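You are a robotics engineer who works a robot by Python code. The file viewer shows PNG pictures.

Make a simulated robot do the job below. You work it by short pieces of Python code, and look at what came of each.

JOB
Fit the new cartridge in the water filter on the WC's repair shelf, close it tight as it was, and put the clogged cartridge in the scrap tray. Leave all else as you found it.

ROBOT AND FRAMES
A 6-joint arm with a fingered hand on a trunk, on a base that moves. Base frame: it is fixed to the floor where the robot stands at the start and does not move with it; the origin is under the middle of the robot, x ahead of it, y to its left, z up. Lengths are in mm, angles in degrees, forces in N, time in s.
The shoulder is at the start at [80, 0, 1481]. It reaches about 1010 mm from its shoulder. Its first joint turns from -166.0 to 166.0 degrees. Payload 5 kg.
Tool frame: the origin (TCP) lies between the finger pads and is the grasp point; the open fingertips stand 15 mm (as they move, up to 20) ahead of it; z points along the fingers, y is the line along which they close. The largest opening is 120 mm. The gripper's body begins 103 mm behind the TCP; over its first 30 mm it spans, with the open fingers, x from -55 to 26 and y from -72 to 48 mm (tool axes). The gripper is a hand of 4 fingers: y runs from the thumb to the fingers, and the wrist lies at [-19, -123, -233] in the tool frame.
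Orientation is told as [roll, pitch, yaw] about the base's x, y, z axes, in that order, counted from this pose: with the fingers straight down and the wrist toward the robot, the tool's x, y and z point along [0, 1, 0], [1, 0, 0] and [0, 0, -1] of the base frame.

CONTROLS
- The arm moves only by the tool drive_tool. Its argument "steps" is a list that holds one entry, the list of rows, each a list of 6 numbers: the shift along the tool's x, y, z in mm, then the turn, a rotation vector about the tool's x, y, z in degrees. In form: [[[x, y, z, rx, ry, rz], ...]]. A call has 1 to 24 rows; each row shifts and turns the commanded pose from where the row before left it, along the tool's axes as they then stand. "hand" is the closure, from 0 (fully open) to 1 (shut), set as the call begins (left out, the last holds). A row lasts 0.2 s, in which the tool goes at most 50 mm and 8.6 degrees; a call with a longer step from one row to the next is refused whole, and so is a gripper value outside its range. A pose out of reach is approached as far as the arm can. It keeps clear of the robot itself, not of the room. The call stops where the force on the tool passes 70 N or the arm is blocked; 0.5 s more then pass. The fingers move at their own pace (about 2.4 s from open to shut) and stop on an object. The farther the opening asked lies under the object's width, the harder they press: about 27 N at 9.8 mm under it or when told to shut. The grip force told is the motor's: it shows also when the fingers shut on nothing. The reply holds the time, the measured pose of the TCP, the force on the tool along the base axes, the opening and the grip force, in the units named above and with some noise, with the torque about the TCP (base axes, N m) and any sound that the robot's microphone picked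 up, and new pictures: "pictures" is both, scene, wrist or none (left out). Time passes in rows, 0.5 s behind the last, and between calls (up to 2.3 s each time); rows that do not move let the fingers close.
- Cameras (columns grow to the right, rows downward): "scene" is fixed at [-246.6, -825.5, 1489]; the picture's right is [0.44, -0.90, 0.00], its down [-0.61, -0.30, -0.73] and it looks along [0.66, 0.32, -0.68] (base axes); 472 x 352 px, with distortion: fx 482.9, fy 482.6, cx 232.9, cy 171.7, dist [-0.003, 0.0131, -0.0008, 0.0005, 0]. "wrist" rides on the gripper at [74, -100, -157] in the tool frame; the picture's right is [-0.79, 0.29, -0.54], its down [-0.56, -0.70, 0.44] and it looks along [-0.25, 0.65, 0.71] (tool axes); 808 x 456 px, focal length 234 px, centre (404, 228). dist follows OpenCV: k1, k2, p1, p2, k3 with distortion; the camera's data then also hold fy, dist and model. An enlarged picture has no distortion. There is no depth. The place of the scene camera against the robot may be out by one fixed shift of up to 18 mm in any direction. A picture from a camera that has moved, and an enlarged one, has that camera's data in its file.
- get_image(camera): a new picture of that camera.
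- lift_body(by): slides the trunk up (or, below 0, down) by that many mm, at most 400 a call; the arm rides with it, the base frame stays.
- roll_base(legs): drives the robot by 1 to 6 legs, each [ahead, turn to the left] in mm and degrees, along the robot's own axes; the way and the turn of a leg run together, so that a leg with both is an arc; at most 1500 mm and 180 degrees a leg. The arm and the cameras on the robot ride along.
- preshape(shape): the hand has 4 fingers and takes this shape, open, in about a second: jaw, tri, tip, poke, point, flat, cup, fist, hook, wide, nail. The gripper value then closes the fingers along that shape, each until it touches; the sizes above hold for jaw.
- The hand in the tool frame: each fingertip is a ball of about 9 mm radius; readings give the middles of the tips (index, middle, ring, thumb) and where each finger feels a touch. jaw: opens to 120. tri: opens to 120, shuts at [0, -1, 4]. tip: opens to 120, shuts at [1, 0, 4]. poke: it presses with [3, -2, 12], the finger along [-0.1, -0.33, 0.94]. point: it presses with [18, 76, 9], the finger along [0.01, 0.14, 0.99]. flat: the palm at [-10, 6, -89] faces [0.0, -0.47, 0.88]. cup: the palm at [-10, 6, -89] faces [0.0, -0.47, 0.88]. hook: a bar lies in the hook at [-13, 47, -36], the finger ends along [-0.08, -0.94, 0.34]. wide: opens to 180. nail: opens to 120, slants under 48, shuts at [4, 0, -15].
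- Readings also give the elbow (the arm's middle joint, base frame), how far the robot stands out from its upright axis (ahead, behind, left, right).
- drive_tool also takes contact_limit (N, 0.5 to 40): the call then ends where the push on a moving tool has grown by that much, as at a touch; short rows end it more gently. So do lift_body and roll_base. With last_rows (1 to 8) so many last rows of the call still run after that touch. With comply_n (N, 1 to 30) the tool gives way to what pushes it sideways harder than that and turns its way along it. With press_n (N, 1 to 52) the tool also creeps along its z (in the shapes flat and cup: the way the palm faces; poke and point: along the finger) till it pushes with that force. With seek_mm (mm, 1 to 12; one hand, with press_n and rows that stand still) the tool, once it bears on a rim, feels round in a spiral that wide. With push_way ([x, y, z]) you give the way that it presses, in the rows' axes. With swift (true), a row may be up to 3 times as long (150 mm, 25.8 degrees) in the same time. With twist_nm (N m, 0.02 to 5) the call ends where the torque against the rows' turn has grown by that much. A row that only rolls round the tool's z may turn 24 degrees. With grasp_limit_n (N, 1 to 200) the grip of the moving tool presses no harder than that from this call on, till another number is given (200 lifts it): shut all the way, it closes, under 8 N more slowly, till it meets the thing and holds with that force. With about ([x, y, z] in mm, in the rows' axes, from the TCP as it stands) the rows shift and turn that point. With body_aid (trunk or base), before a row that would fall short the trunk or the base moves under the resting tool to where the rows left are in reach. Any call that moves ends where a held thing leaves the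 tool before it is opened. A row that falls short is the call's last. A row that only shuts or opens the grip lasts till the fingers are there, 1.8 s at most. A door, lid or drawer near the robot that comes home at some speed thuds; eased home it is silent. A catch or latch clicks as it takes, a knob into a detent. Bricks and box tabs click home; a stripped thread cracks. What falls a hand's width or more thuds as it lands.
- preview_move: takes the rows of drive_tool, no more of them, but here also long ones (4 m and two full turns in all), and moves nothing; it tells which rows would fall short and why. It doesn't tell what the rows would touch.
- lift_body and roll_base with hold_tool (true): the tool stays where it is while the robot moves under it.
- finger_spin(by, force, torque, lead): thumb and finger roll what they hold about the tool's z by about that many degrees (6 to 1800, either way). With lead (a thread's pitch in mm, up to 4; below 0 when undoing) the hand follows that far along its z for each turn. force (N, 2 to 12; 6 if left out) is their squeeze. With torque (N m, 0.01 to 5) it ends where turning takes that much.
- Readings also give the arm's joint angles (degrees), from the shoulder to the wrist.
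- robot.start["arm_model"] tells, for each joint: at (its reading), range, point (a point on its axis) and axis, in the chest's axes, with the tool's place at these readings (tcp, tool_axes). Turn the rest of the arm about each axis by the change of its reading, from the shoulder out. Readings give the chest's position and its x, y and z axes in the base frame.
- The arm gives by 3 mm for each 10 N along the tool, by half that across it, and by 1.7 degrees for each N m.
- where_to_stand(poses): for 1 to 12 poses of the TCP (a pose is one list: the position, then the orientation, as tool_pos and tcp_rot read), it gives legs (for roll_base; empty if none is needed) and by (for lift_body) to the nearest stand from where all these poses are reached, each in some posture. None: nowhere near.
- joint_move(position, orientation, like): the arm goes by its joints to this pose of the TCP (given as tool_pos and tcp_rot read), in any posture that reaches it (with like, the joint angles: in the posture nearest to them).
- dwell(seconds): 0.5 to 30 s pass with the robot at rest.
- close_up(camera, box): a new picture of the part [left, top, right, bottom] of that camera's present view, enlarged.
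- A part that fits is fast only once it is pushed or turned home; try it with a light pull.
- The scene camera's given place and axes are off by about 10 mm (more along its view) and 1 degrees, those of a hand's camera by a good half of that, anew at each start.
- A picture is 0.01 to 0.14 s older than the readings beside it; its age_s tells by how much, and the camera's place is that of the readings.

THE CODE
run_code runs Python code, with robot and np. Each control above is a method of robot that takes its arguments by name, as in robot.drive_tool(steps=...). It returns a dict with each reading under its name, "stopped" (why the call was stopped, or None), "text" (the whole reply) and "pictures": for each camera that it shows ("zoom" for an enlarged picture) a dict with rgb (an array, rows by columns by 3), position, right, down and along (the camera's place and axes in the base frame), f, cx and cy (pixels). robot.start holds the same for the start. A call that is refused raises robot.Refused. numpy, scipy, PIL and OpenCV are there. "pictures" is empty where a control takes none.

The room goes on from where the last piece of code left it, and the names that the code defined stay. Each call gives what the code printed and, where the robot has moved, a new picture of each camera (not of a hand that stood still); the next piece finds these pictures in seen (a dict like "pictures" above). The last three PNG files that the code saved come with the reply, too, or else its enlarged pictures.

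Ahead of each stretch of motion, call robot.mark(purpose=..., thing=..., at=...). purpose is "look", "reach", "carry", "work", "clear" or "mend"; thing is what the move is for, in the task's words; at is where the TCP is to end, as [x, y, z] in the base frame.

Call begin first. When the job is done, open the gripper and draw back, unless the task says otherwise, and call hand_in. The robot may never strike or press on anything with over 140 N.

Request:
begin()

```text
The code runs in /workdir/runs/start0.
clock: 0.0
tool_pos: [-40.7, -515.8, 954.7]
tcp_rot: [0.1, 0.0, 0.0]
force: [-0.3, 0.1, -0.2]
wrist_torque: [0.02, 0.02, 0.02]
finger_gap: 119.5
gripper_force: 0.0
shape: jaw
fingertips: [[7.3, 67.2, 3.7], [-13.8, 69.2, 4.7], [-36.5, 68.7, -0.1], [-0.3, -68.5, 2.1]]
joint angles: [114.6, 31.7, 0.0, 70.5, 36.9, -114.4, -102.5]
elbow: [-23.3, -221.8, 1155.3]
trunk travel left (down, up): [-760.0, 80.0]
robot x, y, heading: [-2.8, 0.7, -0.1]
stands out: [296.0, 296.0, 338.0, 584.0]
chest position: [-0.1, -0.2, 1480.6]
chest axes: [[1.0, 0.0, 0.0], [0.0, 1.0, 0.0002], [0.0, -0.0002, 1.0]]
at 0 s; pictures: scene, wrist
```

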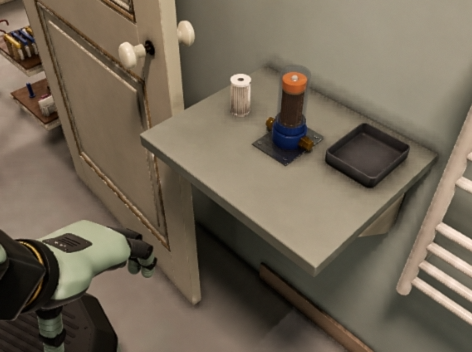

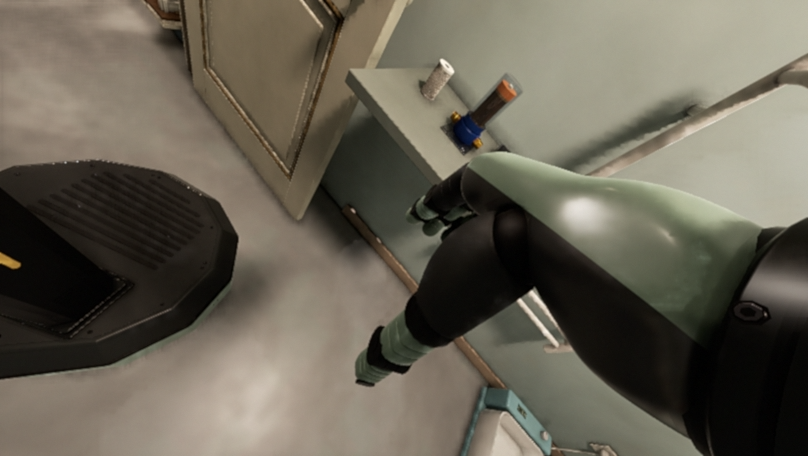

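```python
import numpy as np, json
from PIL import Image
s=robot.start
print({k:v for k,v in s.items() if k not in('pictures','text')})
for c,p in s['pictures'].items():
    print(c,{k:v for k,v in p.items() if k!='rgb'})
z1=robot.close_up(camera='scene',box=[215,55,345,175])
z2=robot.close_up(camera='wrist',box=[400,40,560,170])
for z in (z1,z2):
    print({k:v for k,v in z['pictures']['zoom'].items() if k!='rgb'}, z['pictures']['zoom']['rgb'].shape)
```

```text
{'stopped': None, 'clock': 0.0, 'tool_pos': [-40.7, -515.8, 954.7], 'tcp_rot': [0.1, 0.0, 0.0], 'force': [-0.3, 0.1, -0.2], 'wrist_torque': [0.02, 0.02, 0.02], 'finger_gap': 119.5, 'gripper_force': 0.0, 'shape': 'jaw', 'fingertips': [[7.3, 67.2, 3.7], [-13.8, 69.2, 4.7], [-36.5, 68.7, -0.1], [-0.3, -68.5, 2.1]], 'joint angles': [114.6, 31.7, 0.0, 70.5, 36.9, -114.4, -102.5], 'elbow': [-23.3, -221.8, 1155.3], 'trunk travel left (down, up)': [-760.0, 80.0], 'robot x, y, heading': [-2.8, 0.7, -0.1], 'stands out': [296.0, 296.0, 338.0, 584.0], 'chest position': [-0.1, -0.2, 1480.6], 'chest axes': [[1.0, 0.0, 0.0], [0.0, 1.0, 0.0002], [0.0, -0.0002, 1.0]], 'arm_model': {'at': [114.58, 31.7, 0.0, 70.51, 36.93, -114.43, -102.53], 'range': [[-164.0, 164.0], [-66.0, 124.0], [0.0, 0.0], [2.0, 147.0], [-164.0, 164.0], [-115.0, 115.0], [-172.0, 172.0]], 'point': [[80.0, 0.3, 105.1], [80.0, 0.3, 0.1], [53.3, -58.1, -103.8], [-22.7, -224.3, -325.9], [-70.3, -328.4, -340.8], [-164.2, -533.8, -291.9], [-122.1, -533.8, -347.8]], 'axis': [[0.0, -0.0002, -1.0], [-0.9094, 0.4159, -0.0001], [0.0, 0.0, 0.0], [-0.9094, 0.4159, -0.0001], [-0.4065, -0.8888, 0.2116], [-0.7797, 0.2168, -0.5874], [0.6017, -0.0001, -0.7988]], 'slides': [False, False, False, False, False, False, False], 'tcp': [-41.3, -514.4, -524.9], 'tool_axes': [[-0.0001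, 1.0, -0.0001], [1.0, 0.0001, -0.0002], [-0.0002, -0.0001, -1.0]]}}
scene {'position': array([-246.6, -825.5, 1489. ]), 'right': array([ 0.4414, -0.8973,  0.    ]), 'down': array([-0.6123, -0.3012, -0.731 ]), 'along': array([ 0.656 ,  0.3226, -0.6824]), 'f': 482.9, 'cx': 232.9, 'cy': 171.7, 'fy': 482.6, 'dist': array([-0.003 ,  0.0131, -0.0008,  0.0005,  0.    ]), 'model': 'radial', 'age_s': 0.104}
wrist {'position': array([-141.7, -441.1, 1111.4]), 'right': array([ 0.2891, -0.7889,  0.5423]), 'down': array([-0.7016, -0.56  , -0.4407]), 'along': array([ 0.6513, -0.253 , -0.7153]), 'f': 234.1, 'cx': 404.0, 'cy': 228.0, 'age_s': 0.078}
{'position': array([-246.6, -825.5, 1489. ]), 'right': array([ 0.4414, -0.8973,  0.    ]), 'down': array([-0.6123, -0.3012, -0.731 ]), 'along': array([ 0.656 ,  0.3226, -0.6824]), 'f': 1411.0, 'cx': 98.4, 'cy': 341.0, 'age_s': 0.104} (351, 472, 3)
{'position': array([-141.7, -441.1, 1111.4]), 'right': array([ 0.2891, -0.7889,  0.5423]), 'down': array([-0.7016, -0.56  , -0.4407]), 'along': array([ 0.6513, -0.253 , -0.7153]), 'f': 821.2, 'cx': 137.4, 'cy': 659.4, 'age_s': 0.078} (456, 808, 3)
at 0 s; pictures: 002_zoom.png, 003_zoom.png
```

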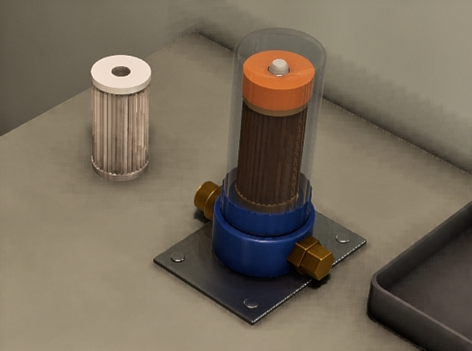

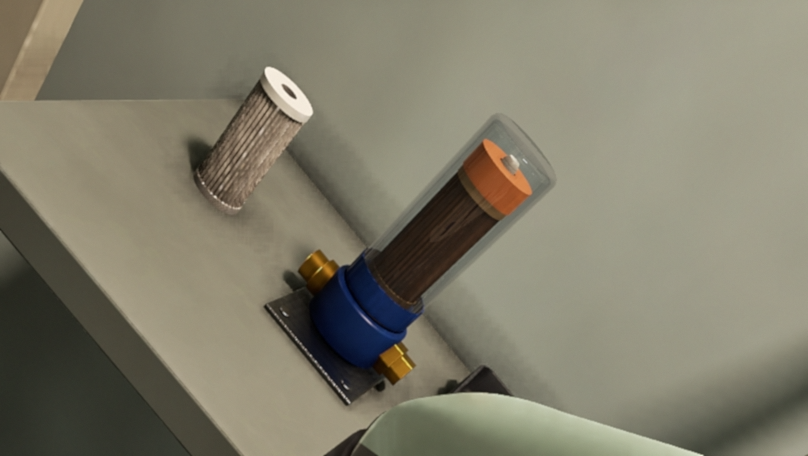

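```python
Z={}
Z['s_top']=robot.close_up(camera='scene',box=[265,60,325,105])['pictures']['zoom']
Z['s_bot']=robot.close_up(camera='scene',box=[248,105,332,168])['pictures']['zoom']
Z['w_f']=robot.close_up(camera='wrist',box=[420,68,555,160])['pictures']['zoom']
```

```text
at 0 s; pictures: 004_zoom.png, 005_zoom.png, 006_zoom.png
```

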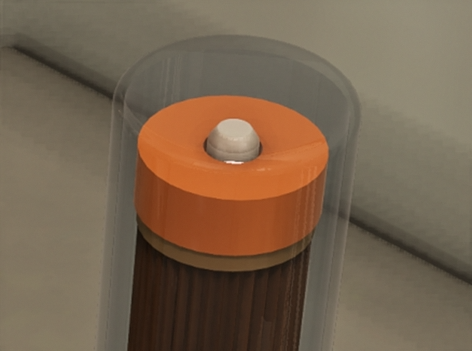

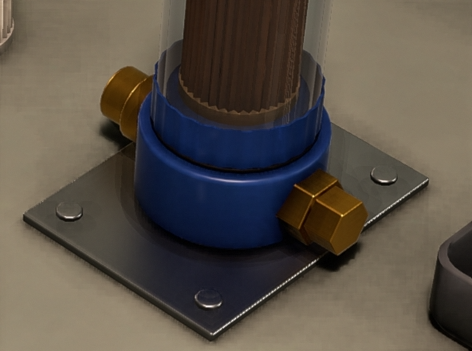

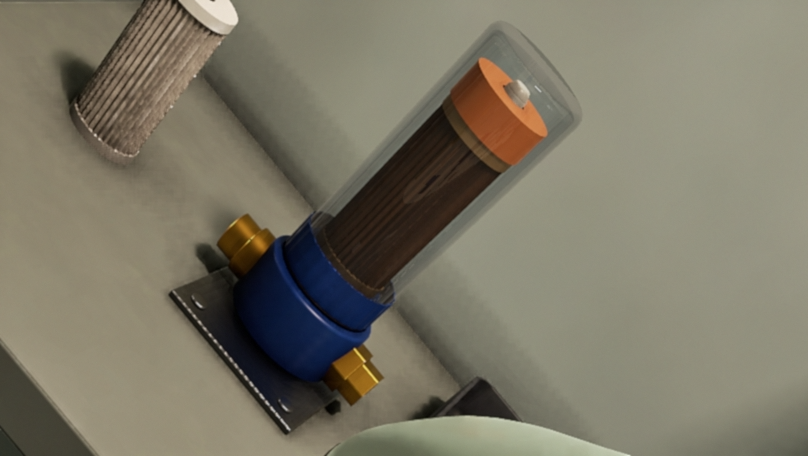

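```python
import cv2
def ray(p,u,v):
    if 'dist' in p and p.get('dist') is not None:
        K=np.array([[p['f'],0,p['cx']],[0,p.get('fy',p['f']),p['cy']],[0,0,1]])
        x,y=cv2.undistortPoints(np.array([[[u,v]]],float),K,np.array(p['dist']))[0,0]
    else:
        x,y=(u-p['cx'])/p['f'],(v-p['cy'])/p['f']
    d=np.array(p['along'])+x*np.array(p['right'])+y*np.array(p['down'])
    return np.array(p['position'],float),d/np.linalg.norm(d)
def tri(*rs):
    A=np.zeros((3,3));b=np.zeros(3)
    for o,d in rs:
        M=np.eye(3)-np.outer(d,d);A+=M;b+=M@o
    X=np.linalg.solve(A,b)
    return X,[float(np.linalg.norm(np.cross(X-o,d))) for o,d in rs]
def onz(p,u,v,z):
    o,d=ray(p,u,v);return o+d*(z-o[2])/d[2]
def proj(p,X):
    X=np.atleast_2d(np.array(X,float))-np.array(p['position'])
    x=X@np.array(p['right']);y=X@np.array(p['down']);z=X@np.array(p['along'])
    return np.stack([p['cx']+p['f']*x/z,p['cy']+p.get('fy',p['f'])*y/z],1)
np.set_printoptions(precision=1,suppress=True)
print('rod top',tri(ray(Z['s_top'],234,128),ray(Z['w_f'],513,87)))
print('plate corner L',tri(ray(Z['s_bot'],23,216),ray(Z['w_f'],170,293)))
print('plate corner near',tri(ray(Z['s_bot'],213,335),ray(Z['w_f'],288,431)))
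print('screw L',tri(ray(Z['s_bot'],69,210),ray(Z['w_f'],198,302)))
print('screw near',tri(ray(Z['s_bot'],208,298),ray(Z['w_f'],284,406)))
Z['s_new']=robot.close_up(camera='scene',box=[205,66,280,122])['pictures']['zoom']
Z['w_new']=robot.close_up(camera='wrist',box=[380,45,500,112])['pictures']['zoom']
Z['s_tray']=robot.close_up(camera='scene',box=[310,110,430,200])['pictures']['zoom']
```

```text
rod top (array([ 505.8, -584.4, 1002.9]), [0.23947311529772713, 0.2394731152979215])
plate corner L (array([ 462.7, -521. ,  846. ]), [1.9587815976544072, 1.9587815976543133])
plate corner near (array([ 430.1, -609.6,  847.9]), [2.1630669966949756, 2.163066996695197])
screw L (array([ 470.3, -536.2,  848.9]), [1.8879639915679554, 1.8879639915680322])
screw near (array([ 444.5, -602. ,  850.3]), [2.6684053491607673, 2.6684053491608664])
at 0 s; pictures: 007_zoom.png, 008_zoom.png, 009_zoom.png
```

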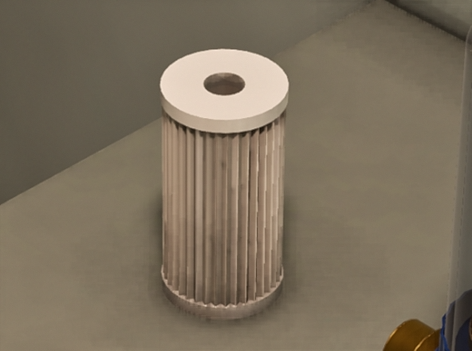

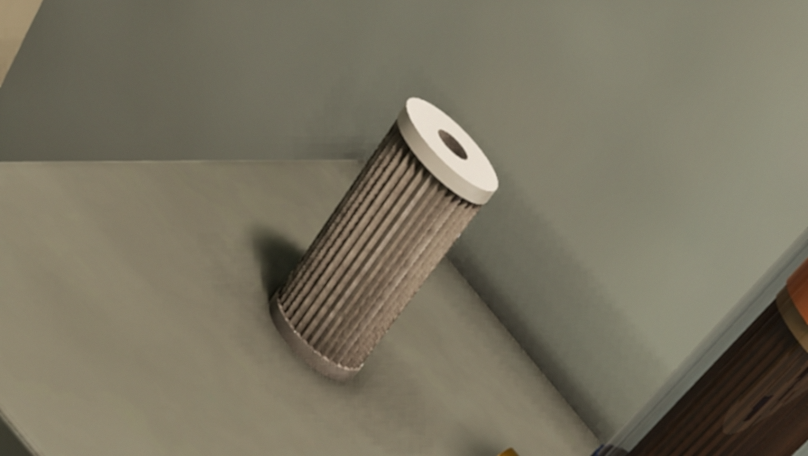

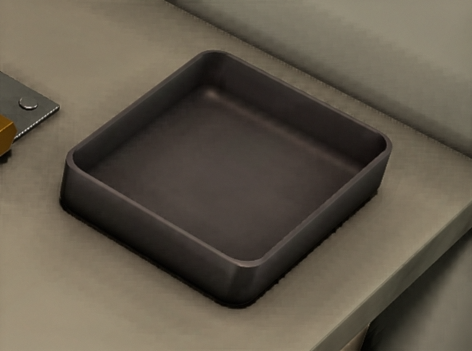

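```python
S0=robot.start['pictures']['scene'];W0=robot.start['pictures']['wrist']
print('new top',tri(ray(Z['s_new'],224.5,84),ray(Z['w_new'],453,144)))
print('shelf corner L',tri(ray(S0,141,134),ray(W0,350,69)))
zs=845
for n,(u,v) in dict(L=(141,134),near=(315,267),farR=(438,155),farL=(268,66)).items():
    print(n,onz(S0,u,v,zs))
for n,(u,v) in dict(L=(65,157),near=(247,268),R=(393,140),far=(213,47)).items():
    print('tray',n,onz(Z['s_tray'],u,v,zs+30))
print('tray bottom near',onz(Z['s_tray'],240,307,zs))
for n,(u,v) in dict(L=(23,216),near=(213,335),R=(428,178)).items():
    print('plate',n,onz(Z['s_bot'],u,v,848))
print('knob1',onz(S0,128,54,1000),'knob2',onz(S0,186,32,1000))
print('door bottom', onz(S0,196,305,10), onz(W0,298,220,10), tri(ray(S0,196,305),ray(W0,298,220)))
im=Image.fromarray(S0['rgb']).resize((1416,1056),Image.LANCZOS);im.save('s.png')
im=Image.fromarray(W0['rgb']).resize((1616,912),Image.LANCZOS);im.save('w.png')
```

```text
new top (array([ 558.8, -447.9,  928.8]), [0.11270696455500835, 0.1127069645549785])
shelf corner L (array([ 404.6, -282.2,  832.5]), [0.4775133776071615, 0.4775133776072637])
L [ 391.7 -293.1  845. ]
near [ 228.6 -739.4  845. ]
farR [ 600.5 -872.4  845. ]
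farL [ 766.9 -426.9  845. ]
tray L [ 479.  -671.7  875. ]
tray near [ 439.6 -774.   875. ]
tray R [ 565.2 -816.9  875. ]
tray far [ 601.5 -714.4  875. ]
tray bottom near [ 444.7 -775.3  845. ]
plate L [ 462.8 -520.1  848. ]
plate near [ 432.5 -608.   848. ]
plate R [ 551.  -648.4  848. ]
knob1 [ 441.4 -252.3 1000. ] knob2 [ 574.1 -309.5 1000. ]
door bottom [ 510.8 -310.5   10. ] [ 492.2 -297.5   10. ] (array([ 545.3, -285.1,  -70.3]), [6.101875919010494, 6.101875919010631])
at 0 s; pictures: s.png, w.png
```

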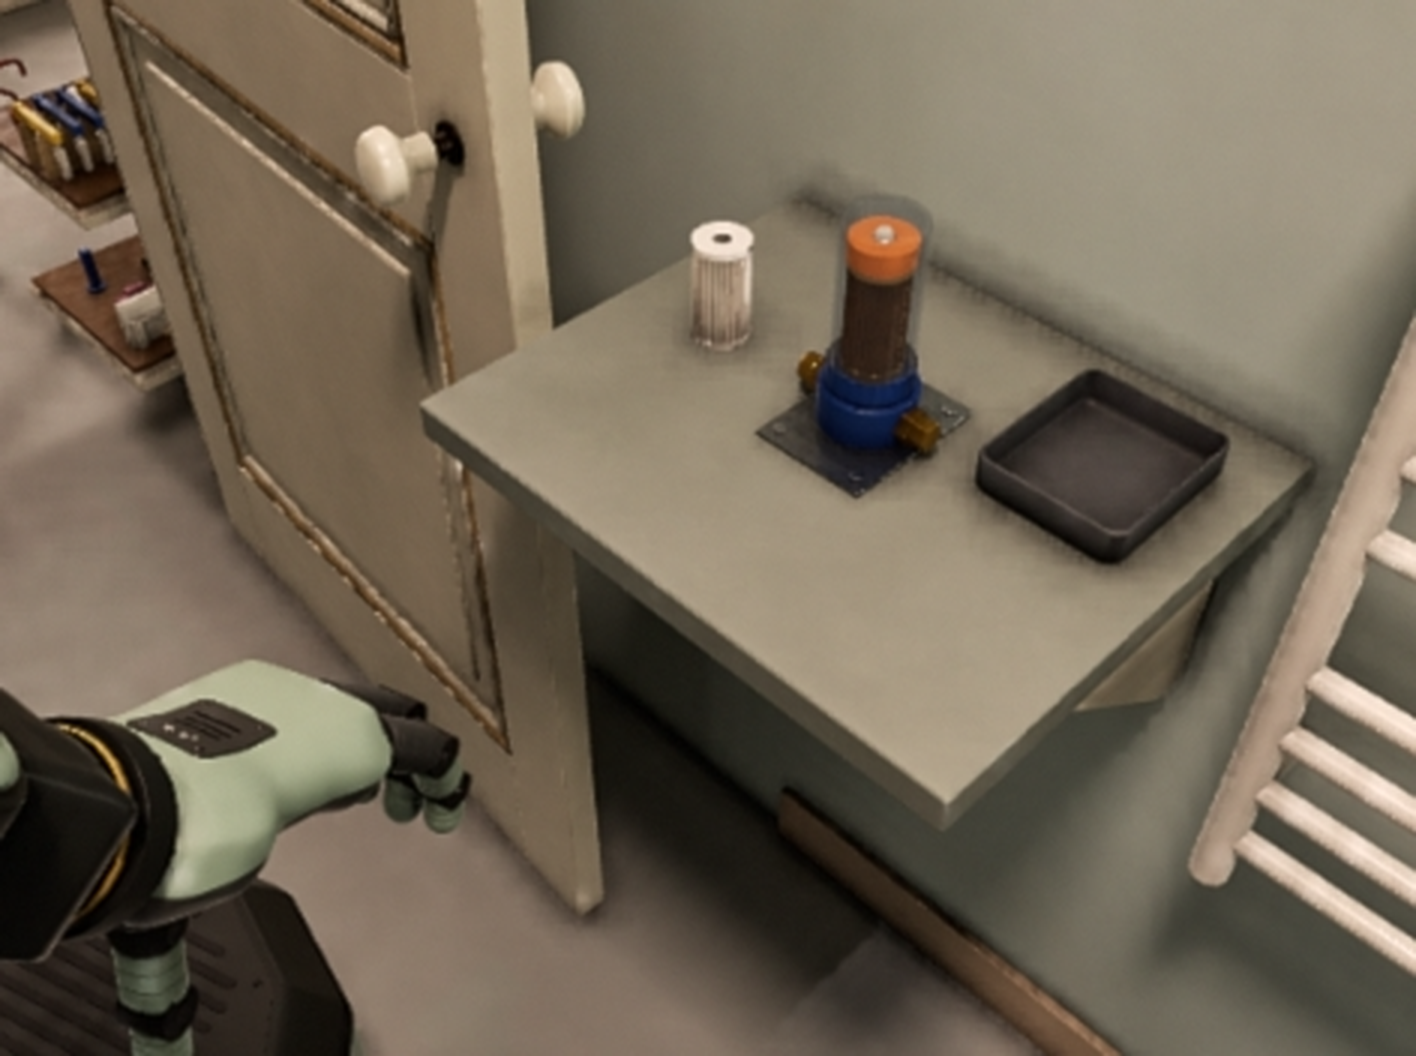

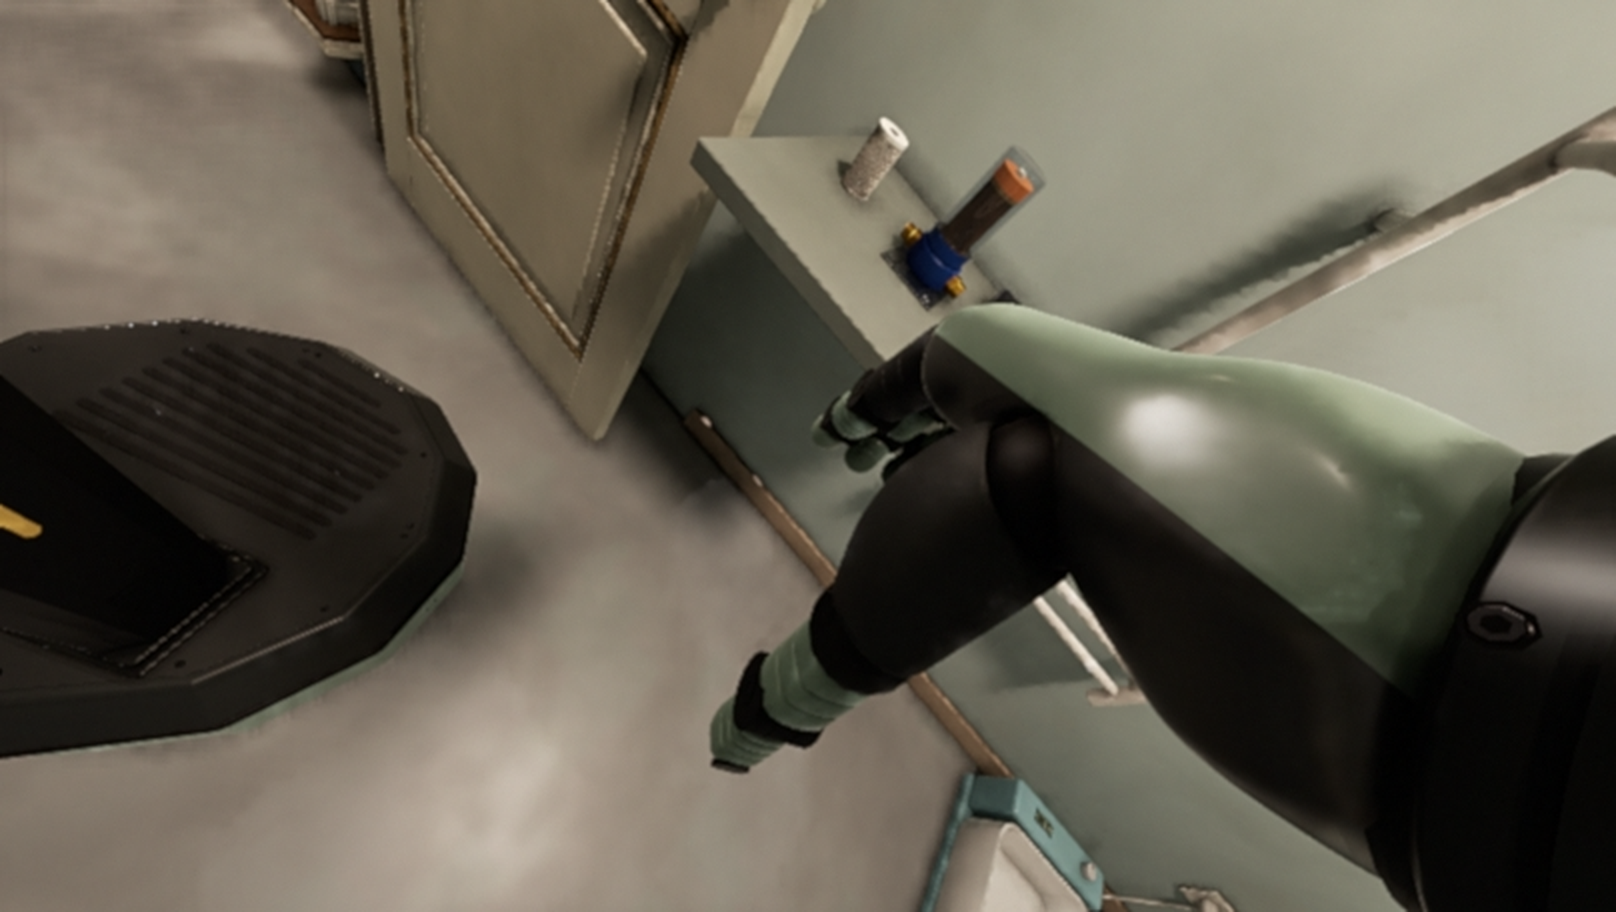

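```python
from scipy.spatial.transform import Rotation as Rot
from scipy.optimize import least_squares
AM=robot.start['arm_model']
q0=np.array(AM['at']);PTS=np.array(AM['point']);AX=np.array(AM['axis']);RNG=np.array(AM['range'])
R0=np.array([[0,1,0],[1,0,0],[0,0,-1.]]).T
def Rrpy(rpy): return Rot.from_euler('xyz',rpy,degrees=True).as_matrix()@R0
def fk(q):
    R=np.eye(3);t=np.zeros(3);pts=[]
    for i in range(7):
        pts.append(R@PTS[i]+t)
        if np.linalg.norm(AX[i])<.5: continue
        Ri=Rot.from_rotvec(AX[i]/np.linalg.norm(AX[i])*np.radians(q[i]-q0[i])).as_matrix()
        t=t+R@(PTS[i]-Ri@PTS[i]);R=R@Ri
    return R@np.array(AM['tcp'])+t,R@np.array(AM['tool_axes']).T,np.array(pts)
idx=[0,1,3,4,5,6]
def ik(P,R,qi,stand=(0,0,0,1480.6)):
    Rb=Rot.from_euler('z',stand[2],degrees=True).as_matrix();c=np.array([stand[0],stand[1],stand[3]])
    Pc=Rb.T@(np.array(P)-c);Rc=Rb.T@R
    def f(x):
        q=np.zeros(7);q[idx]=x;p,r,_=fk(q)
        return np.r_[p-Pc,200*Rot.from_matrix(r@Rc.T).as_rotvec()]
    x0=np.clip(np.array(qi,float)[idx],RNG[idx,0]+.01,RNG[idx,1]-.01)
    s=least_squares(f,x0,bounds=(RNG[idx,0],RNG[idx,1]),max_nfev=60)
    q=np.zeros(7);q[idx]=s.x
    return q,np.linalg.norm(s.fun),fk(q)[2]@Rb.T+c
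print('upper',np.linalg.norm(PTS[3]-PTS[1]),'fore',np.linalg.norm(PTS[5]-PTS[3]))
for stand in [(0,0,0,1480.6),(0,0,0,1560),(0,0,0,1350)]:
    print(stand)
    for sgn in (1,-1):
        q=np.array([54,20,0,70,0,-80,0.])
        for yaw in range(-54,-54+sgn*140,sgn*20):
            q,e,p=ik([506,-584,990],Rrpy([0,0,yaw]),q,stand)
            print(yaw,q,round(e,1),'elb',p[3],'wr',p[5])
poses=[[506,-584,990,0,0,-110],[506,-584,990,0,0,40],[506,-584,1150,0,0,40],[559,-448,915,0,0,0],[520,-745,920,0,0,-30]]
print(robot.where_to_stand(poses=poses))
```

```text
upper 408.9846574139426 fore 342.006578884091
(0, 0, 0, 1480.6)
-54 [ 55.7  34.6   0.   71.3   1.1 -68.9  -1.8] 0.0 elb [ 228.  -217.1 1167.5] wr [ 418.  -495.9 1223. ]
-34 [ 59.5  37.3   0.   66.3  16.  -70.2 -26.4] 0.0 elb [ 220.9 -239.  1180.4] wr [ 393.2 -531.3 1223. ]
-14 [ 62.2  43.1   0.   55.7  27.8 -74.  -50.1] 0.0 elb [ 222.7 -270.7 1209.7] wr [ 382.  -573.1 1223. ]
6 [ 63.6  53.1   0.   35.9  35.4 -77.1 -74.1] 0.0 elb [ 235.  -312.4 1267.5] wr [ 385.8 -616.2 1223. ]
26 [ 63.6  64.9   0.   12.   37.7 -75.9 -98.2] 15.1 elb [ 251.5 -344.5 1343. ] wr [ 395.  -632.8 1227.8]
46 [  62.5   65.7    0.    12.    34.5  -82.3 -113.6] 38.5 elb [ 258.8 -343.  1348.6] wr [ 408.4 -630.  1238.1]
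66 [  60.7   66.6    0.    12.    28.8  -88.2 -129.1] 58.3 elb [ 270.3 -339.  1354.5] wr [ 429.5 -622.7 1249. ]
-54 [ 55.7  34.6   0.   71.3   1.1 -68.9  -1.8] 0.0 elb [ 228.  -217.1 1167.5] wr [ 418.  -495.9 1223. ]
-74 [ 51.6  34.7   0.   71.  -14.  -71.4  22.8] 0.0 elb [ 243.8 -206.6 1168.2] wr [ 453.5 -471.2 1223. ]
-94 [ 47.9  37.8   0.   65.4 -26.4 -77.1  46. ] 0.0 elb [ 267.7 -207.8 1182.8] wr [ 495.2 -460.  1223. ]
-114 [ 45.4  43.9   0.   54.  -34.3 -83.9  68.1] 0.0 elb [ 298.  -220.5 1214.3] wr [ 538.3 -463.8 1223. ]
-134 [ 44.1  54.9   0.   32.3 -37.  -87.7  91.6] 0.0 elb [ 335.1 -247.2 1278.4] wr [ 577.5 -482.1 1223. ]
-154 [ 44.3  65.    0.   12.  -34.3 -87.  113.9] 17.8 elb [ 355.5 -269.  1343.6] wr [ 586.  -494.2 1228.9]
-174 [ 45.5  65.8   0.   12.  -28.2 -92.1 129.4] 40.9 elb [ 351.5 -275.9 1349.2] wr [ 578.5 -506.9 1239.3]
(0, 0, 0, 1560)
-54 [ 55.7  33.9   0.   59.2   1.3 -56.1  -2.1] 0.0 elb [ 225.8 -213.8 1243.6] wr [ 418.  -495.9 1223. ]
-34 [ 59.5  37.2   0.   53.3  17.9 -57.5 -30.7] 0.0 elb [ 220.5 -238.3 1259.2] wr [ 393.2 -531.3 1223. ]
-14 [ 62.2  44.8   0.   38.9  30.9 -60.9 -58. ] 0.0 elb [ 226.5 -278.  1298.7] wr [ 382.  -573.1 1223. ]
6 [ 63.4  58.1   0.   12.   39.7 -59.8 -86.5] 10.0 elb [ 243.9 -327.2 1378.2] wr [ 381.1 -601.1 1226. ]
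26 [  63.2   59.     0.    12.    38.7  -67.  -102.4] 34.4 elb [ 246.4 -329.  1383.6] wr [ 385.5 -604.3 1236. ]
46 [  62.2   60.     0.    12.    34.8  -73.6 -117.3] 56.8 elb [ 253.6 -328.6 1390. ] wr [ 398.9 -603.7 1247.8]
66 [  60.5   61.     0.    12.    28.6  -79.5 -132.2] 75.6 elb [ 264.8 -325.8 1396.4] wr [ 419.4 -598.4 1259.6]
-54 [ 55.7  33.9   0.   59.2   1.3 -56.1  -2.1] 0.0 elb [ 225.8 -213.8 1243.6] wr [ 418.  -495.9 1223. ]
-74 [ 51.6  34.1   0.   58.9 -15.5 -59.   26.3] 0.0 elb [ 241.5 -203.6 1244.5] wr [ 453.5 -471.2 1223. ]
-94 [ 47.9  37.8   0.   52.1 -28.5 -65.3  52.4] 0.0 elb [ 267.6 -207.7 1262.1] wr [ 495.2 -460.  1223. ]
-114 [ 45.4  46.1   0.   36.3 -36.3 -71.2  77.2] 0.0 elb [ 305.1 -227.7 1306. ] wr [ 538.3 -463.8 1223. ]
-134 [ 44.4  58.2   0.   12.  -38.7 -71.3 102.3] 12.8 elb [ 341.9 -256.1 1378.7] wr [ 561.  -470.5 1227. ]
-154 [ 44.7  59.1   0.   12.  -34.4 -77.9 117.3] 37.0 elb [ 342.5 -259.4 1384.3] wr [ 562.  -476.6 1237.2]
-174 [ 45.8  60.1   0.   12.  -27.8 -83.1 132.1] 59.1 elb [ 339.5 -266.6 1390.8] wr [ 556.6 -489.8 1249.2]
(0, 0, 0, 1350)
-54 [ 55.7  40.9   0.   82.7   1.  -86.5  -1.4] 0.0 elb [ 246.5 -244.2 1067.6] wr [ 418.  -495.9 1223. ]
-34 [ 59.5  43.1   0.   78.2  15.  -87.2 -21.6] 0.0 elb [ 235.6 -263.9 1079.4] wr [ 393.2 -531.3 1223. ]
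-14 [ 62.2  47.7   0.   69.1  26.7 -90.1 -41.8] 0.0 elb [ 232.4 -289.2 1104.7] wr [ 382.  -573.1 1223. ]
6 [ 63.6  54.7   0.   54.7  34.4 -93.9 -62.4] 0.0 elb [ 237.6 -317.5 1146.6] wr [ 385.8 -616.2 1223. ]
26 [ 63.7  66.7   0.   29.5  37.2 -94.8 -86. ] 0.0 elb [ 252.4 -348.8 1224.8] wr [ 404.  -655.3 1223. ]
46 [  62.7   75.3    0.    12.    34.9  -94.5 -107.6] 19.2 elb [ 265.1 -358.4 1284. ] wr [ 419.9 -658.3 1228.8]
66 [  60.9   75.9    0.    12.    29.9 -100.4 -123.9] 40.1 elb [ 276.5 -353.1 1288.9] wr [ 440.8 -648.7 1237.7]
-54 [ 55.7  40.9   0.   82.7   1.  -86.5  -1.4] 0.0 elb [ 246.5 -244.2 1067.6] wr [ 418.  -495.9 1223. ]
-74 [ 51.6  41.    0.   82.4 -13.3 -88.6  18.5] 0.0 elb [ 264.  -232.1 1068.3] wr [ 453.5 -471.2 1223. ]
-94 [ 47.9  43.5   0.   77.4 -25.7 -93.   38.2] 0.0 elb [ 286.6 -228.8 1081.6] wr [ 495.2 -460.  1223. ]
-114 [ 45.4  48.3   0.   67.7 -34.6 -98.9  57.8] 0.0 elb [ 311.8 -234.5 1108.5] wr [ 538.3 -463.8 1223. ]
-134 [  44.1   55.7    0.    52.7  -38.4 -104.5   78.6] 0.0 elb [ 337.1 -249.1 1152.7] wr [ 577.5 -482.1 1223. ]
-154 [  44.2   69.4    0.    23.7  -35.8 -104.3  104.2] 0.0 elb [ 363.1 -274.8 1243.1] wr [ 608.  -512.7 1223. ]
-174 [  45.3   75.3    0.    12.   -29.5 -104.8  124.6] 21.8 elb [ 364.1 -286.5 1284.5] wr [ 601.6 -526.4 1229.7]
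{'stopped': None, 'text': 'legs: None\nby: None', 'legs': None, 'by': None, 'pictures': {}}
at 0 s; pictures: scene, wrist
```

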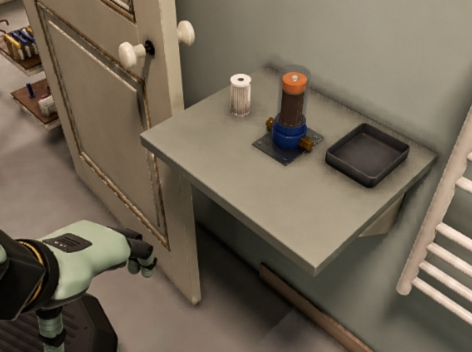

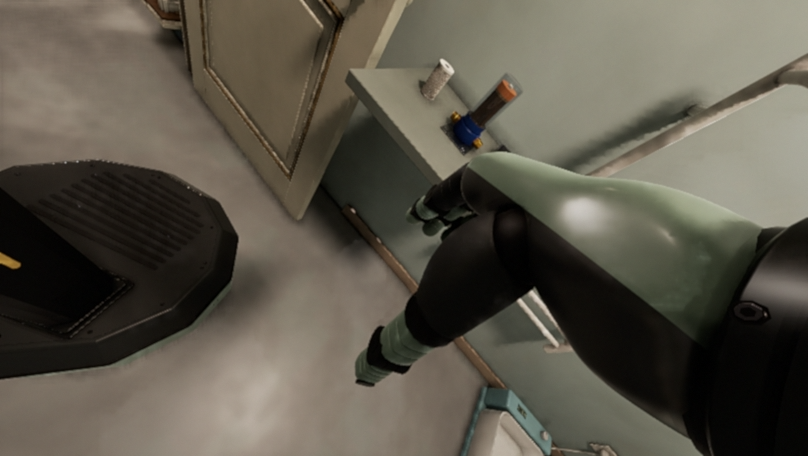

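```python
print('teal thing',onz(W0,487,388,0),onz(W0,460,455,0),onz(W0,487,388,200),onz(W0,460,455,200))
print('skirting',onz(W0,348,215,0),onz(W0,487,390,0))
def segd(a,b,p):
    a,b,p=[np.array(x[:2],float) for x in (a,b,p)];t=np.clip((p-a)@(b-a)/((b-a)@(b-a)),0,1);return np.linalg.norm(a+t*(b-a)-p)
door=(480,-292)
for stand in [(43,-246,-80,1480.6),(52,-193,-75,1480.6),(43,-246,-80,1550)]:
    print(stand)
    for sgn in (1,-1):
        q=np.array([-40,20,0,70,0,-80,0.])
        for yaw in range(-30,-30+sgn*140,sgn*25):
            q,e,p=ik([506,-584,990],Rrpy([0,0,yaw]),q,stand)
            print(yaw,q,round(e,1),'elb',p[3],'wr',p[5],'door',round(segd(p[3],p[5],door)))
    for P,yaw in [([506,-584,1150],-30),([506,-584,1150],20),([506,-584,1150],-80),([559,-448,915],0),([559,-448,1120],0),([520,-745,920],-30),([380,-680,960],-30),([380,-480,860],-30)]:
        q,e,p=ik(P,Rrpy([0,0,yaw]),np.array([-40,20,0,70,0,-80,0.]),stand)
        print(P,yaw,q,round(e,1),'elb',p[3],'wr',p[5],'door',round(segd(p[3],p[5],door)))
```

```text
teal thing [  228.1 -1675.5     0. ] [  -97.7 -1521.6     0. ] [  161.6 -1453.4   200. ] [ -105.6 -1327.1   200. ]
skirting [ 699.6 -486.     0. ] [  218.4 -1676.3     0. ]
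(43, -246, -80, 1480.6)
-30 [-47.2   6.6   0.  114.6   1.7 -84.2  -2.4] 0.0 elb [ 128.5 -370.8 1080.6] wr [ 389.8 -539.3 1223. ] door 257
-5 [-40.5   9.8   0.  110.3  19.9 -88.4 -29.4] 0.0 elb [ 140.  -393.2 1086.1] wr [ 381.8 -592.6 1223. ] door 294
20 [-36.8  15.7   0.  102.   32.8 -97.5 -52.9] 0.0 elb [ 164.7 -425.9 1099.3] wr [ 397.1 -644.3 1223. ] door 314
45 [ -36.2   22.9    0.    91.1   39.3 -108.2  -74.1] 0.0 elb [ 197.1 -458.9 1120.6] wr [ 432.8 -684.7 1223. ] door 316
70 [ -37.9   28.8    0.    80.    39.8 -115.   -95.2] 15.4 elb [ 227.6 -479.  1142.4] wr [ 475.5 -703.1 1214.9] door 308
95 [ -41.8   55.1    0.    25.1   28.8 -115.  -128.8] 51.2 elb [ 336.8 -544.9 1279.3] wr [ 594.7 -747.9 1183.2] door 291
-30 [-47.2   6.6   0.  114.6   1.7 -84.2  -2.4] 0.0 elb [ 128.5 -370.8 1080.6] wr [ 389.8 -539.3 1223. ] door 257
-55 [-54.9   7.1   0.  113.9 -17.5 -87.9  25.3] 0.0 elb [ 137.6 -362.4 1081.5] wr [ 419.6 -494.4 1223. ] door 209
-80 [-60.9  11.3   0.  108.3 -32.1 -98.   50.1] 0.0 elb [ 168.2 -363.3 1089. ] wr [ 465.5 -466.3 1223. ] door 169
-105 [ -63.7   17.7    0.    99.1  -39.9 -110.3   72.1] 0.0 elb [ 211.2 -370.  1104.5] wr [ 519.1 -460.2 1223. ] door 150
-130 [ -63.7   21.3    0.    90.8  -41.  -115.    94.2] 28.2 elb [ 233.7 -376.4 1115.4] wr [ 550.  -468.9 1207.1] door 150
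-155 [ -61.9   23.8    0.    83.3  -35.9 -115.   118.1] 72.1 elb [ 247.  -386.7 1123.8] wr [ 566.7 -490.8 1186.3] door 162
[506, -584, 1150] -30 [ -47.2   21.2    0.   126.9    1.8 -111.1   -1.6] 0.0 elb [ 211.1 -424.1 1115.1] wr [ 389.8 -539.3 1383. ] door 257
[506, -584, 1150] 20 [ -36.3   26.8    0.   114.4   37.7 -115.   -38.8] 8.7 elb [ 215.  -475.5 1134.8] wr [ 390.9 -643.2 1375.5] door 316
[506, -584, 1150] -80 [ -61.4   22.4    0.   121.5  -37.2 -115.    35.9] 13.4 elb [ 238.1 -385.7 1119. ] wr [ 457.8 -459.7 1370.5] door 166
[559, -448, 915] 0 [-59.4   4.4   0.  103.9  12.8 -73.6 -20.4] 0.0 elb [ 122.8 -349.5 1077.8] wr [ 436.1 -467.4 1148. ] door 180
[559, -448, 1120] 0 [ -59.4   18.7    0.   123.8   12.8 -106.8  -13. ] 0.0 elb [ 213.3 -383.6 1107.3] wr [ 436.1 -467.4 1353. ] door 180
[520, -745, 920] -30 [-32.7  19.4   0.   84.4  11.1 -68.4 -18.1] 0.0 elb [ 173.7 -451.1 1109.6] wr [ 403.8 -700.3 1153. ] door 333
[380, -680, 960] -30 [-23.6   1.9   0.  114.8  15.6 -82.9 -23.6] 0.0 elb [  85.9 -368.1 1075. ] wr [ 263.8 -635.3 1193. ] door 370
[380, -480, 860] -30 [-51.9 -20.7   0.  118.3  -1.3 -60.7   2.1] 0.0 elb [ -37.7 -274.1 1086.1] wr [ 263.8 -435.3 1093. ] door 259
(52, -193, -75, 1480.6)
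-30 [-34.7   9.1   0.  111.2   6.2 -83.8  -9. ] 0.0 elb [ 151.3 -336.8 1084.9] wr [ 389.8 -539.3 1223. ] door 247
-5 [-28.8  13.1   0.  105.7  23.4 -89.4 -35.3] 0.0 elb [ 162.9 -364.2 1093. ] wr [ 381.8 -592.6 1223. ] door 279
20 [-25.9  19.5   0.   96.4  34.7 -98.9 -58.3] 0.0 elb [ 185.7 -400.4 1109.8] wr [ 397.1 -644.3 1223. ] door 293
45 [ -26.    26.8    0.    84.6   39.5 -109.3  -79.8] 0.0 elb [ 216.1 -435.2 1134.9] wr [ 432.8 -684.7 1223. ] door 293
70 [ -28.    33.2    0.    72.    38.3 -115.  -101.5] 18.5 elb [ 247.  -457.2 1161.3] wr [ 477.5 -704.6 1212.9] door 283
95 [ -32.    56.8    0.    23.4   26.1 -115.  -134.2] 38.1 elb [ 337.5 -517.2 1290.2] wr [ 577.4 -741.1 1193.9] door 267
-30 [-34.7   9.1   0.  111.2   6.2 -83.8  -9. ] 0.0 elb [ 151.3 -336.8 1084.9] wr [ 389.8 -539.3 1223. ] door 247
-55 [-42.1   8.8   0.  111.7 -13.1 -85.7  19. ] 0.0 elb [ 157.1 -324.7 1084.2] wr [ 419.6 -494.4 1223. ] door 203
-80 [-48.5  12.1   0.  107.1 -29.  -94.5  44.7] 0.0 elb [ 183.3 -325.4 1090.8] wr [ 465.5 -466.3 1223. ] door 162
-105 [ -51.9   18.1    0.    98.4  -38.4 -106.4   67.4] 0.0 elb [ 223.4 -334.3 1105.9] wr [ 519.1 -460.2 1223. ] door 139
-130 [ -52.5   23.9    0.    88.2  -40.8 -115.    89.5] 12.5 elb [ 257.8 -346.9 1124. ] wr [ 562.3 -473.  1215.6] door 136
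-155 [ -51.2   27.     0.    79.2  -37.1 -115.   113.1] 56.7 elb [ 273.4 -358.8 1135.4] wr [ 581.9 -494.9 1192.5] door 145
[506, -584, 1150] -30 [ -34.7   23.1    0.   123.3    6.6 -109.7   -6.1] 0.0 elb [ 221.8 -396.7 1121.4] wr [ 389.8 -539.3 1383. ] door 247
[506, -584, 1150] 20 [ -25.4   29.7    0.   108.8   39.9 -115.   -44. ] 9.7 elb [ 225.5 -449.3 1146.2] wr [ 390.5 -642.7 1375. ] door 296
[506, -584, 1150] -80 [ -48.6   24.7    0.   119.4  -32.7 -115.    31.6] 3.8 elb [ 256.9 -361.6 1127.1] wr [ 463.7 -464.3 1379.5] door 162
[559, -448, 915] 0 [-46.5   5.6   0.  102.5  17.3 -75.3 -28. ] 0.0 elb [ 141.6 -307.6 1079.3] wr [ 436.1 -467.4 1148. ] door 175
[559, -448, 1120] 0 [ -46.5   19.5    0.   122.3   17.5 -107.5  -18. ] 0.0 elb [ 224.6 -352.6 1109.9] wr [ 436.1 -467.4 1353. ] door 175
[520, -745, 920] -30 [-22.6  24.1   0.   77.1  14.4 -67.  -24. ] 0.0 elb [ 195.9 -430.2 1125. ] wr [ 403.8 -700.3 1153. ] door 309
[380, -680, 960] -30 [-12.6   7.1   0.  108.5  18.9 -83.4 -29.1] 0.0 elb [ 114.  -348.8 1081.5] wr [ 263.8 -635.3 1193. ] door 351
[380, -480, 860] -30 [-34.1 -18.1   0.  116.5   7.4 -62.1 -12.2] 0.0 elb [   5.3 -211.7 1081.6] wr [ 263.8 -435.3 1093. ] door 259
(43, -246, -80, 1550)
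-30 [-47.2   3.4   0.  106.2   1.8 -72.6  -2.8] 0.0 elb [ 109.8 -358.8 1145.9] wr [ 389.8 -539.3 1223. ] door 257
-5 [-40.5   6.8   0.  102.   20.4 -77.7 -33.3] 0.0 elb [ 124.  -380.  1150.4] wr [ 381.8 -592.6 1223. ] door 294
20 [-36.8  13.1   0.   93.6  32.5 -88.3 -58.8] 0.0 elb [ 151.8 -413.8 1162.3] wr [ 397.1 -644.3 1223. ] door 313
45 [-36.2  20.8   0.   82.4  37.6 -99.8 -81. ] 0.0 elb [ 187.5 -449.7 1183.1] wr [ 432.8 -684.7 1223. ] door 316
70 [ -38.1   28.7    0.    69.8   36.4 -109.8 -102.7] 0.0 elb [ 227.8 -477.9 1211.4] wr [ 482.2 -706.2 1223. ] door 307
95 [ -41.6   37.1    0.    54.    29.4 -115.  -125.8] 9.8 elb [ 273.5 -496.4 1248.5] wr [ 540.2 -708.  1215.9] door 289
-30 [-47.2   3.4   0.  106.2   1.8 -72.6  -2.8] 0.0 elb [ 109.8 -358.8 1145.9] wr [ 389.8 -539.3 1223. ] door 257
-55 [-54.9   4.    0.  105.5 -18.  -76.9  28.9] 0.0 elb [ 117.6 -353.1 1146.6] wr [ 419.6 -494.4 1223. ] door 209
-80 [-60.9   8.4   0.  100.  -31.7 -88.5  56.1] 0.0 elb [ 149.2 -356.7 1152.9] wr [ 465.5 -466.3 1223. ] door 169
-105 [ -63.7   15.2    0.    90.7  -37.9 -101.8   79.2] 0.0 elb [ 195.3 -365.3 1167.3] wr [ 519.1 -460.2 1223. ] door 150
-130 [ -63.4   23.     0.    79.   -37.  -113.6  101.7] 0.0 elb [ 243.8 -380.3 1190.5] wr [ 570.2 -477.3 1223. ] door 152
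-155 [ -61.2   30.4    0.    63.6  -30.2 -115.   126.6] 31.4 elb [ 283.6 -401.8 1218.4] wr [ 607.1 -511.9 1203. ] door 167
[506, -584, 1150] -30 [-47.2  13.6   0.  122.8   1.7 -99.5  -2. ] 0.0 elb [ 169.3 -397.2 1163.5] wr [ 389.8 -539.3 1383. ] door 257
[506, -584, 1150] 20 [ -36.8   21.7    0.   109.9   34.7 -109.1  -44.9] 0.0 elb [ 193.2 -452.7 1186.3] wr [ 397.1 -644.3 1383. ] door 314
[506, -584, 1150] -80 [ -60.9   17.8    0.   116.3  -34.1 -110.2   41.9] 0.0 elb [ 209.5 -377.6 1174.3] wr [ 465.5 -466.3 1383. ] door 169
[559, -448, 915] 0 [-59.4   3.4   0.   93.4  13.8 -62.4 -23.3] 0.0 elb [ 116.  -346.9 1146. ] wr [ 436.1 -467.4 1148. ] door 180
[559, -448, 1120] 0 [-59.4  12.    0.  118.9  12.3 -95.6 -15.5] 0.0 elb [ 171.8 -368.  1159.9] wr [ 436.1 -467.4 1353. ] door 180
[520, -745, 920] -30 [-32.7  19.1   0.   73.2  12.3 -57.2 -20.7] 0.0 elb [ 172.4 -449.7 1178.1] wr [ 403.8 -700.3 1153. ] door 333
[380, -680, 960] -30 [-23.6  -0.5   0.  105.5  16.3 -71.7 -26.9] 0.0 elb [  76.4 -353.7 1142.6] wr [ 263.8 -635.3 1193. ] door 370
[380, -480, 860] -30 [-51.9 -19.9   0.  106.1  -1.5 -49.3   2.4] 0.0 elb [ -32.9 -276.6 1154.1] wr [ 263.8 -435.3 1093. ] door 259
at 0 s; pictures: none, as the robot has not moved
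```

```python
from scipy.spatial.transform import Slerp
last=robot.start
def show(r,extra=()):
    global last; last=r
    print({k:r.get(k) for k in ('clock','stopped','tool_pos','tcp_rot','force','wrist_torque','finger_gap','gripper_force')+tuple(extra)})
    base={'stopped','clock','tool_pos','tcp_rot','force','wrist_torque','finger_gap','gripper_force','shape','fingertips','joint angles','elbow','trunk travel left (down, up)','robot x, y, heading','stands out','chest position','chest axes','text','pictures'}
    o={k:v for k,v in r.items() if k not in base}
    if o: print('   ',o)
    return r
def cur(): return np.array(last['tool_pos'],float),Rrpy(last['tcp_rot'])
def rows_from(P0,Ra,Ps,Rs):
    rows=[];P,R=np.array(P0,float),Ra
    for p,r in zip(Ps,Rs):
        rows.append([float(x) for x in np.r_[R.T@(p-P),np.degrees(Rot.from_matrix(R.T@r).as_rotvec())]]);P,R=p,r
    return rows
def plan(wps,start=None,v=40,w=7.5,blend=25,ease=True):
    """wps: list of (P,rpy or R). Rounded corners, eased ends."""
    P0,Ra=start if start is not None else cur()
    Ps=[P0]+[np.array(p,float) for p,_ in wps]
    Rs=[Ra]+[(Rrpy(r) if np.ndim(r)==1 else r) for _,r in wps]
    L=[max(np.linalg.norm(Ps[i+1]-Ps[i]),np.degrees(Rot.from_matrix(Rs[i].T@Rs[i+1]).magnitude())*v/w,1e-3) for i in range(len(wps))]
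    S=np.r_[0,np.cumsum(L)];sl=Slerp(S,Rot.from_matrix(Rs));Ps=np.array(Ps)
    def pos(s):
        b=min(blend,s,S[-1]-s);ss=s+np.linspace(-b,b,21)
        return np.array([np.interp(ss,S,Ps[:,k]).mean() for k in range(3)])
    for n in range(1,200):
        wt=np.ones(n)
        if ease and n>=3: wt[0]=.5;wt[-1]=.4
        if ease and n>=6: wt[-2]=.8
        st=wt/wt.sum()*S[-1]
        if st.max()<=v: break
    ss=np.minimum(np.cumsum(st),S[-1])
    return rows_from(P0,Ra,[pos(s) for s in ss],[sl(s).as_matrix() for s in ss])
def go(wps,start=None,v=40,w=7.5,blend=25,ease=True,still=0,**kw):
    rows=plan(wps,start,v,w,blend,ease)+[[0.]*6]*still
    assert len(rows)<=24,len(rows)
    return show(robot.drive_tool(steps=[rows],**kw))
robot.mark(purpose='reach',thing='filter bowl',at=[420,-555,1110])
show(robot.preshape(shape='tri'),('fingertips',))
show(robot.lift_body(by=65),('joint angles','trunk travel left (down, up)'))
rows=plan([([420,-555,1110],[0,0,-35])],v=45)
print(len(rows),robot.preview_move(steps=[rows])['text'])
```

```text
{'clock': 0.9, 'stopped': None, 'tool_pos': [-40.8, -515.8, 954.7], 'tcp_rot': [0.1, 0.0, 0.0], 'force': [0.4, 0.3, 0.3], 'wrist_torque': [0.04, -0.01, 0.05], 'finger_gap': 118.4, 'gripper_force': 0.2, 'fingertips': [[10.6, 67.2, 5.2], [-11.0, 68.9, 5.3], [-32.4, -7.8, -62.7], [0.5, -70.3, 2.8]]}
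{'clock': 2.3, 'stopped': None, 'tool_pos': [-42.2, -514.4, 1019.4], 'tcp_rot': [0.1, 0.0, 0.0], 'force': [0.2, 0.4, 0.2], 'wrist_torque': [-0.04, 0.01, 0.0], 'finger_gap': 118.4, 'gripper_force': 0.0, 'joint angles': [114.6, 31.8, 0.0, 70.8, 37.0, -114.7, -102.3], 'trunk travel left (down, up)': [-825.0, 15.0]}
12 every row is in reach
fingertips at the last pose, as now bent (base frame): [[483.0, -585.0, 1107.0], [471.0, -604.0, 1106.0], [396.0, -577.0, 1177.0], [364.0, -515.0, 1109.0]]
at 2 s; pictures: scene, wrist
```

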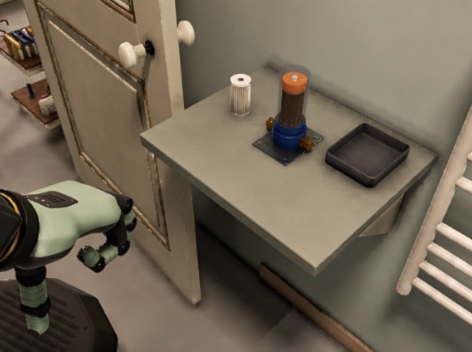

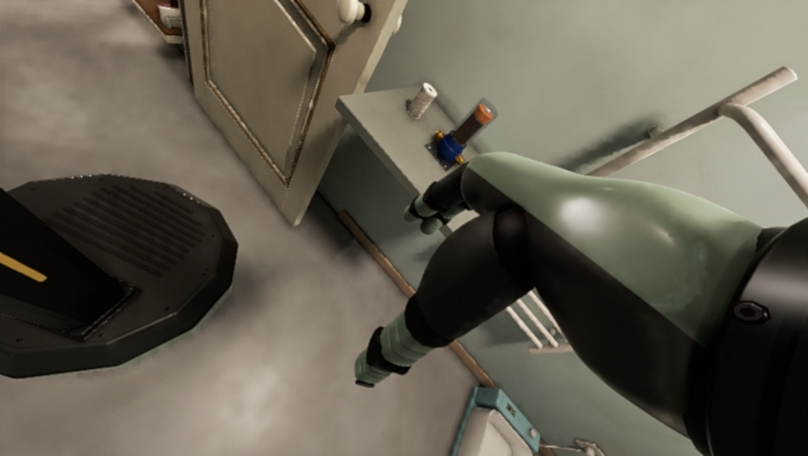

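```python
W1=seen['wrist']
print('knob',tri(ray(S0,128,54),ray(W1,347,10)))
r=go([([420,-555,1110],[0,0,-35])],v=45,hand=0.2,pictures='both')
print(r['joint angles'],r['elbow'],r['fingertips'])
W2=r['pictures']['wrist']
```

```text
knob (array([ 510.8, -195.7,  949. ]), [2.096474207008035, 2.0964742070080216])
{'clock': 5.1, 'stopped': None, 'tool_pos': [421.7, -555.0, 1109.9], 'tcp_rot': [0.0, 0.1, -34.8], 'force': [0.1, 0.0, -1.2], 'wrist_torque': [0.0, -0.02, -0.02], 'finger_gap': 94.7, 'gripper_force': 0.2}
    {"joints allow a turn about the tool's z of": [130.0, -80.0]}
[65.4, 29.7, 0.0, 90.0, 17.9, -86.8, -26.2] [178.6, -216.7, 1209.9] [[11.3, 55.8, 4.4], [-11.4, 56.9, 5.0], [-32.8, -7.6, -65.5], [-0.2, -58.4, 3.8]]
at 5 s; pictures: scene, wrist
```

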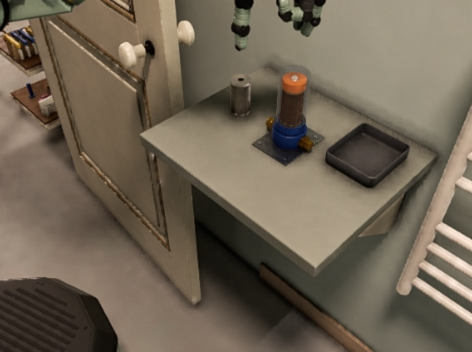

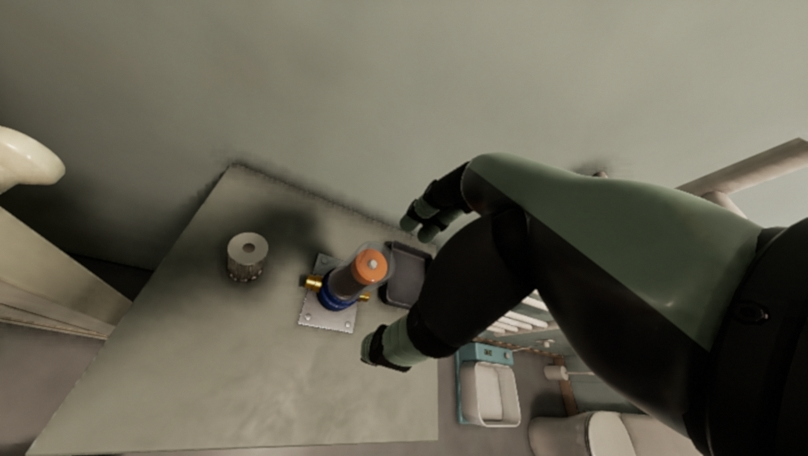

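```python
Z['w2_f']=robot.close_up(camera='wrist',box=[280,235,420,340])['pictures']['zoom']
Z['w2_n']=robot.close_up(camera='wrist',box=[190,220,310,295])['pictures']['zoom']
Z['s2_h']=robot.close_up(camera='scene',box=[220,0,340,90])['pictures']['zoom']
print({k:v for k,v in W2.items() if k!='rgb'})
```

```text
{'position': array([ 380.4, -436.3, 1266.9]), 'right': array([-0.2, -0.8,  0.5]), 'down': array([-0.9, -0.1, -0.4]), 'along': array([ 0.4, -0.6, -0.7]), 'f': 234.1, 'cx': 404.0, 'cy': 228.0, 'age_s': 0.077}
at 5 s; pictures: 018_zoom.png, 019_zoom.png, 020_zoom.png
```

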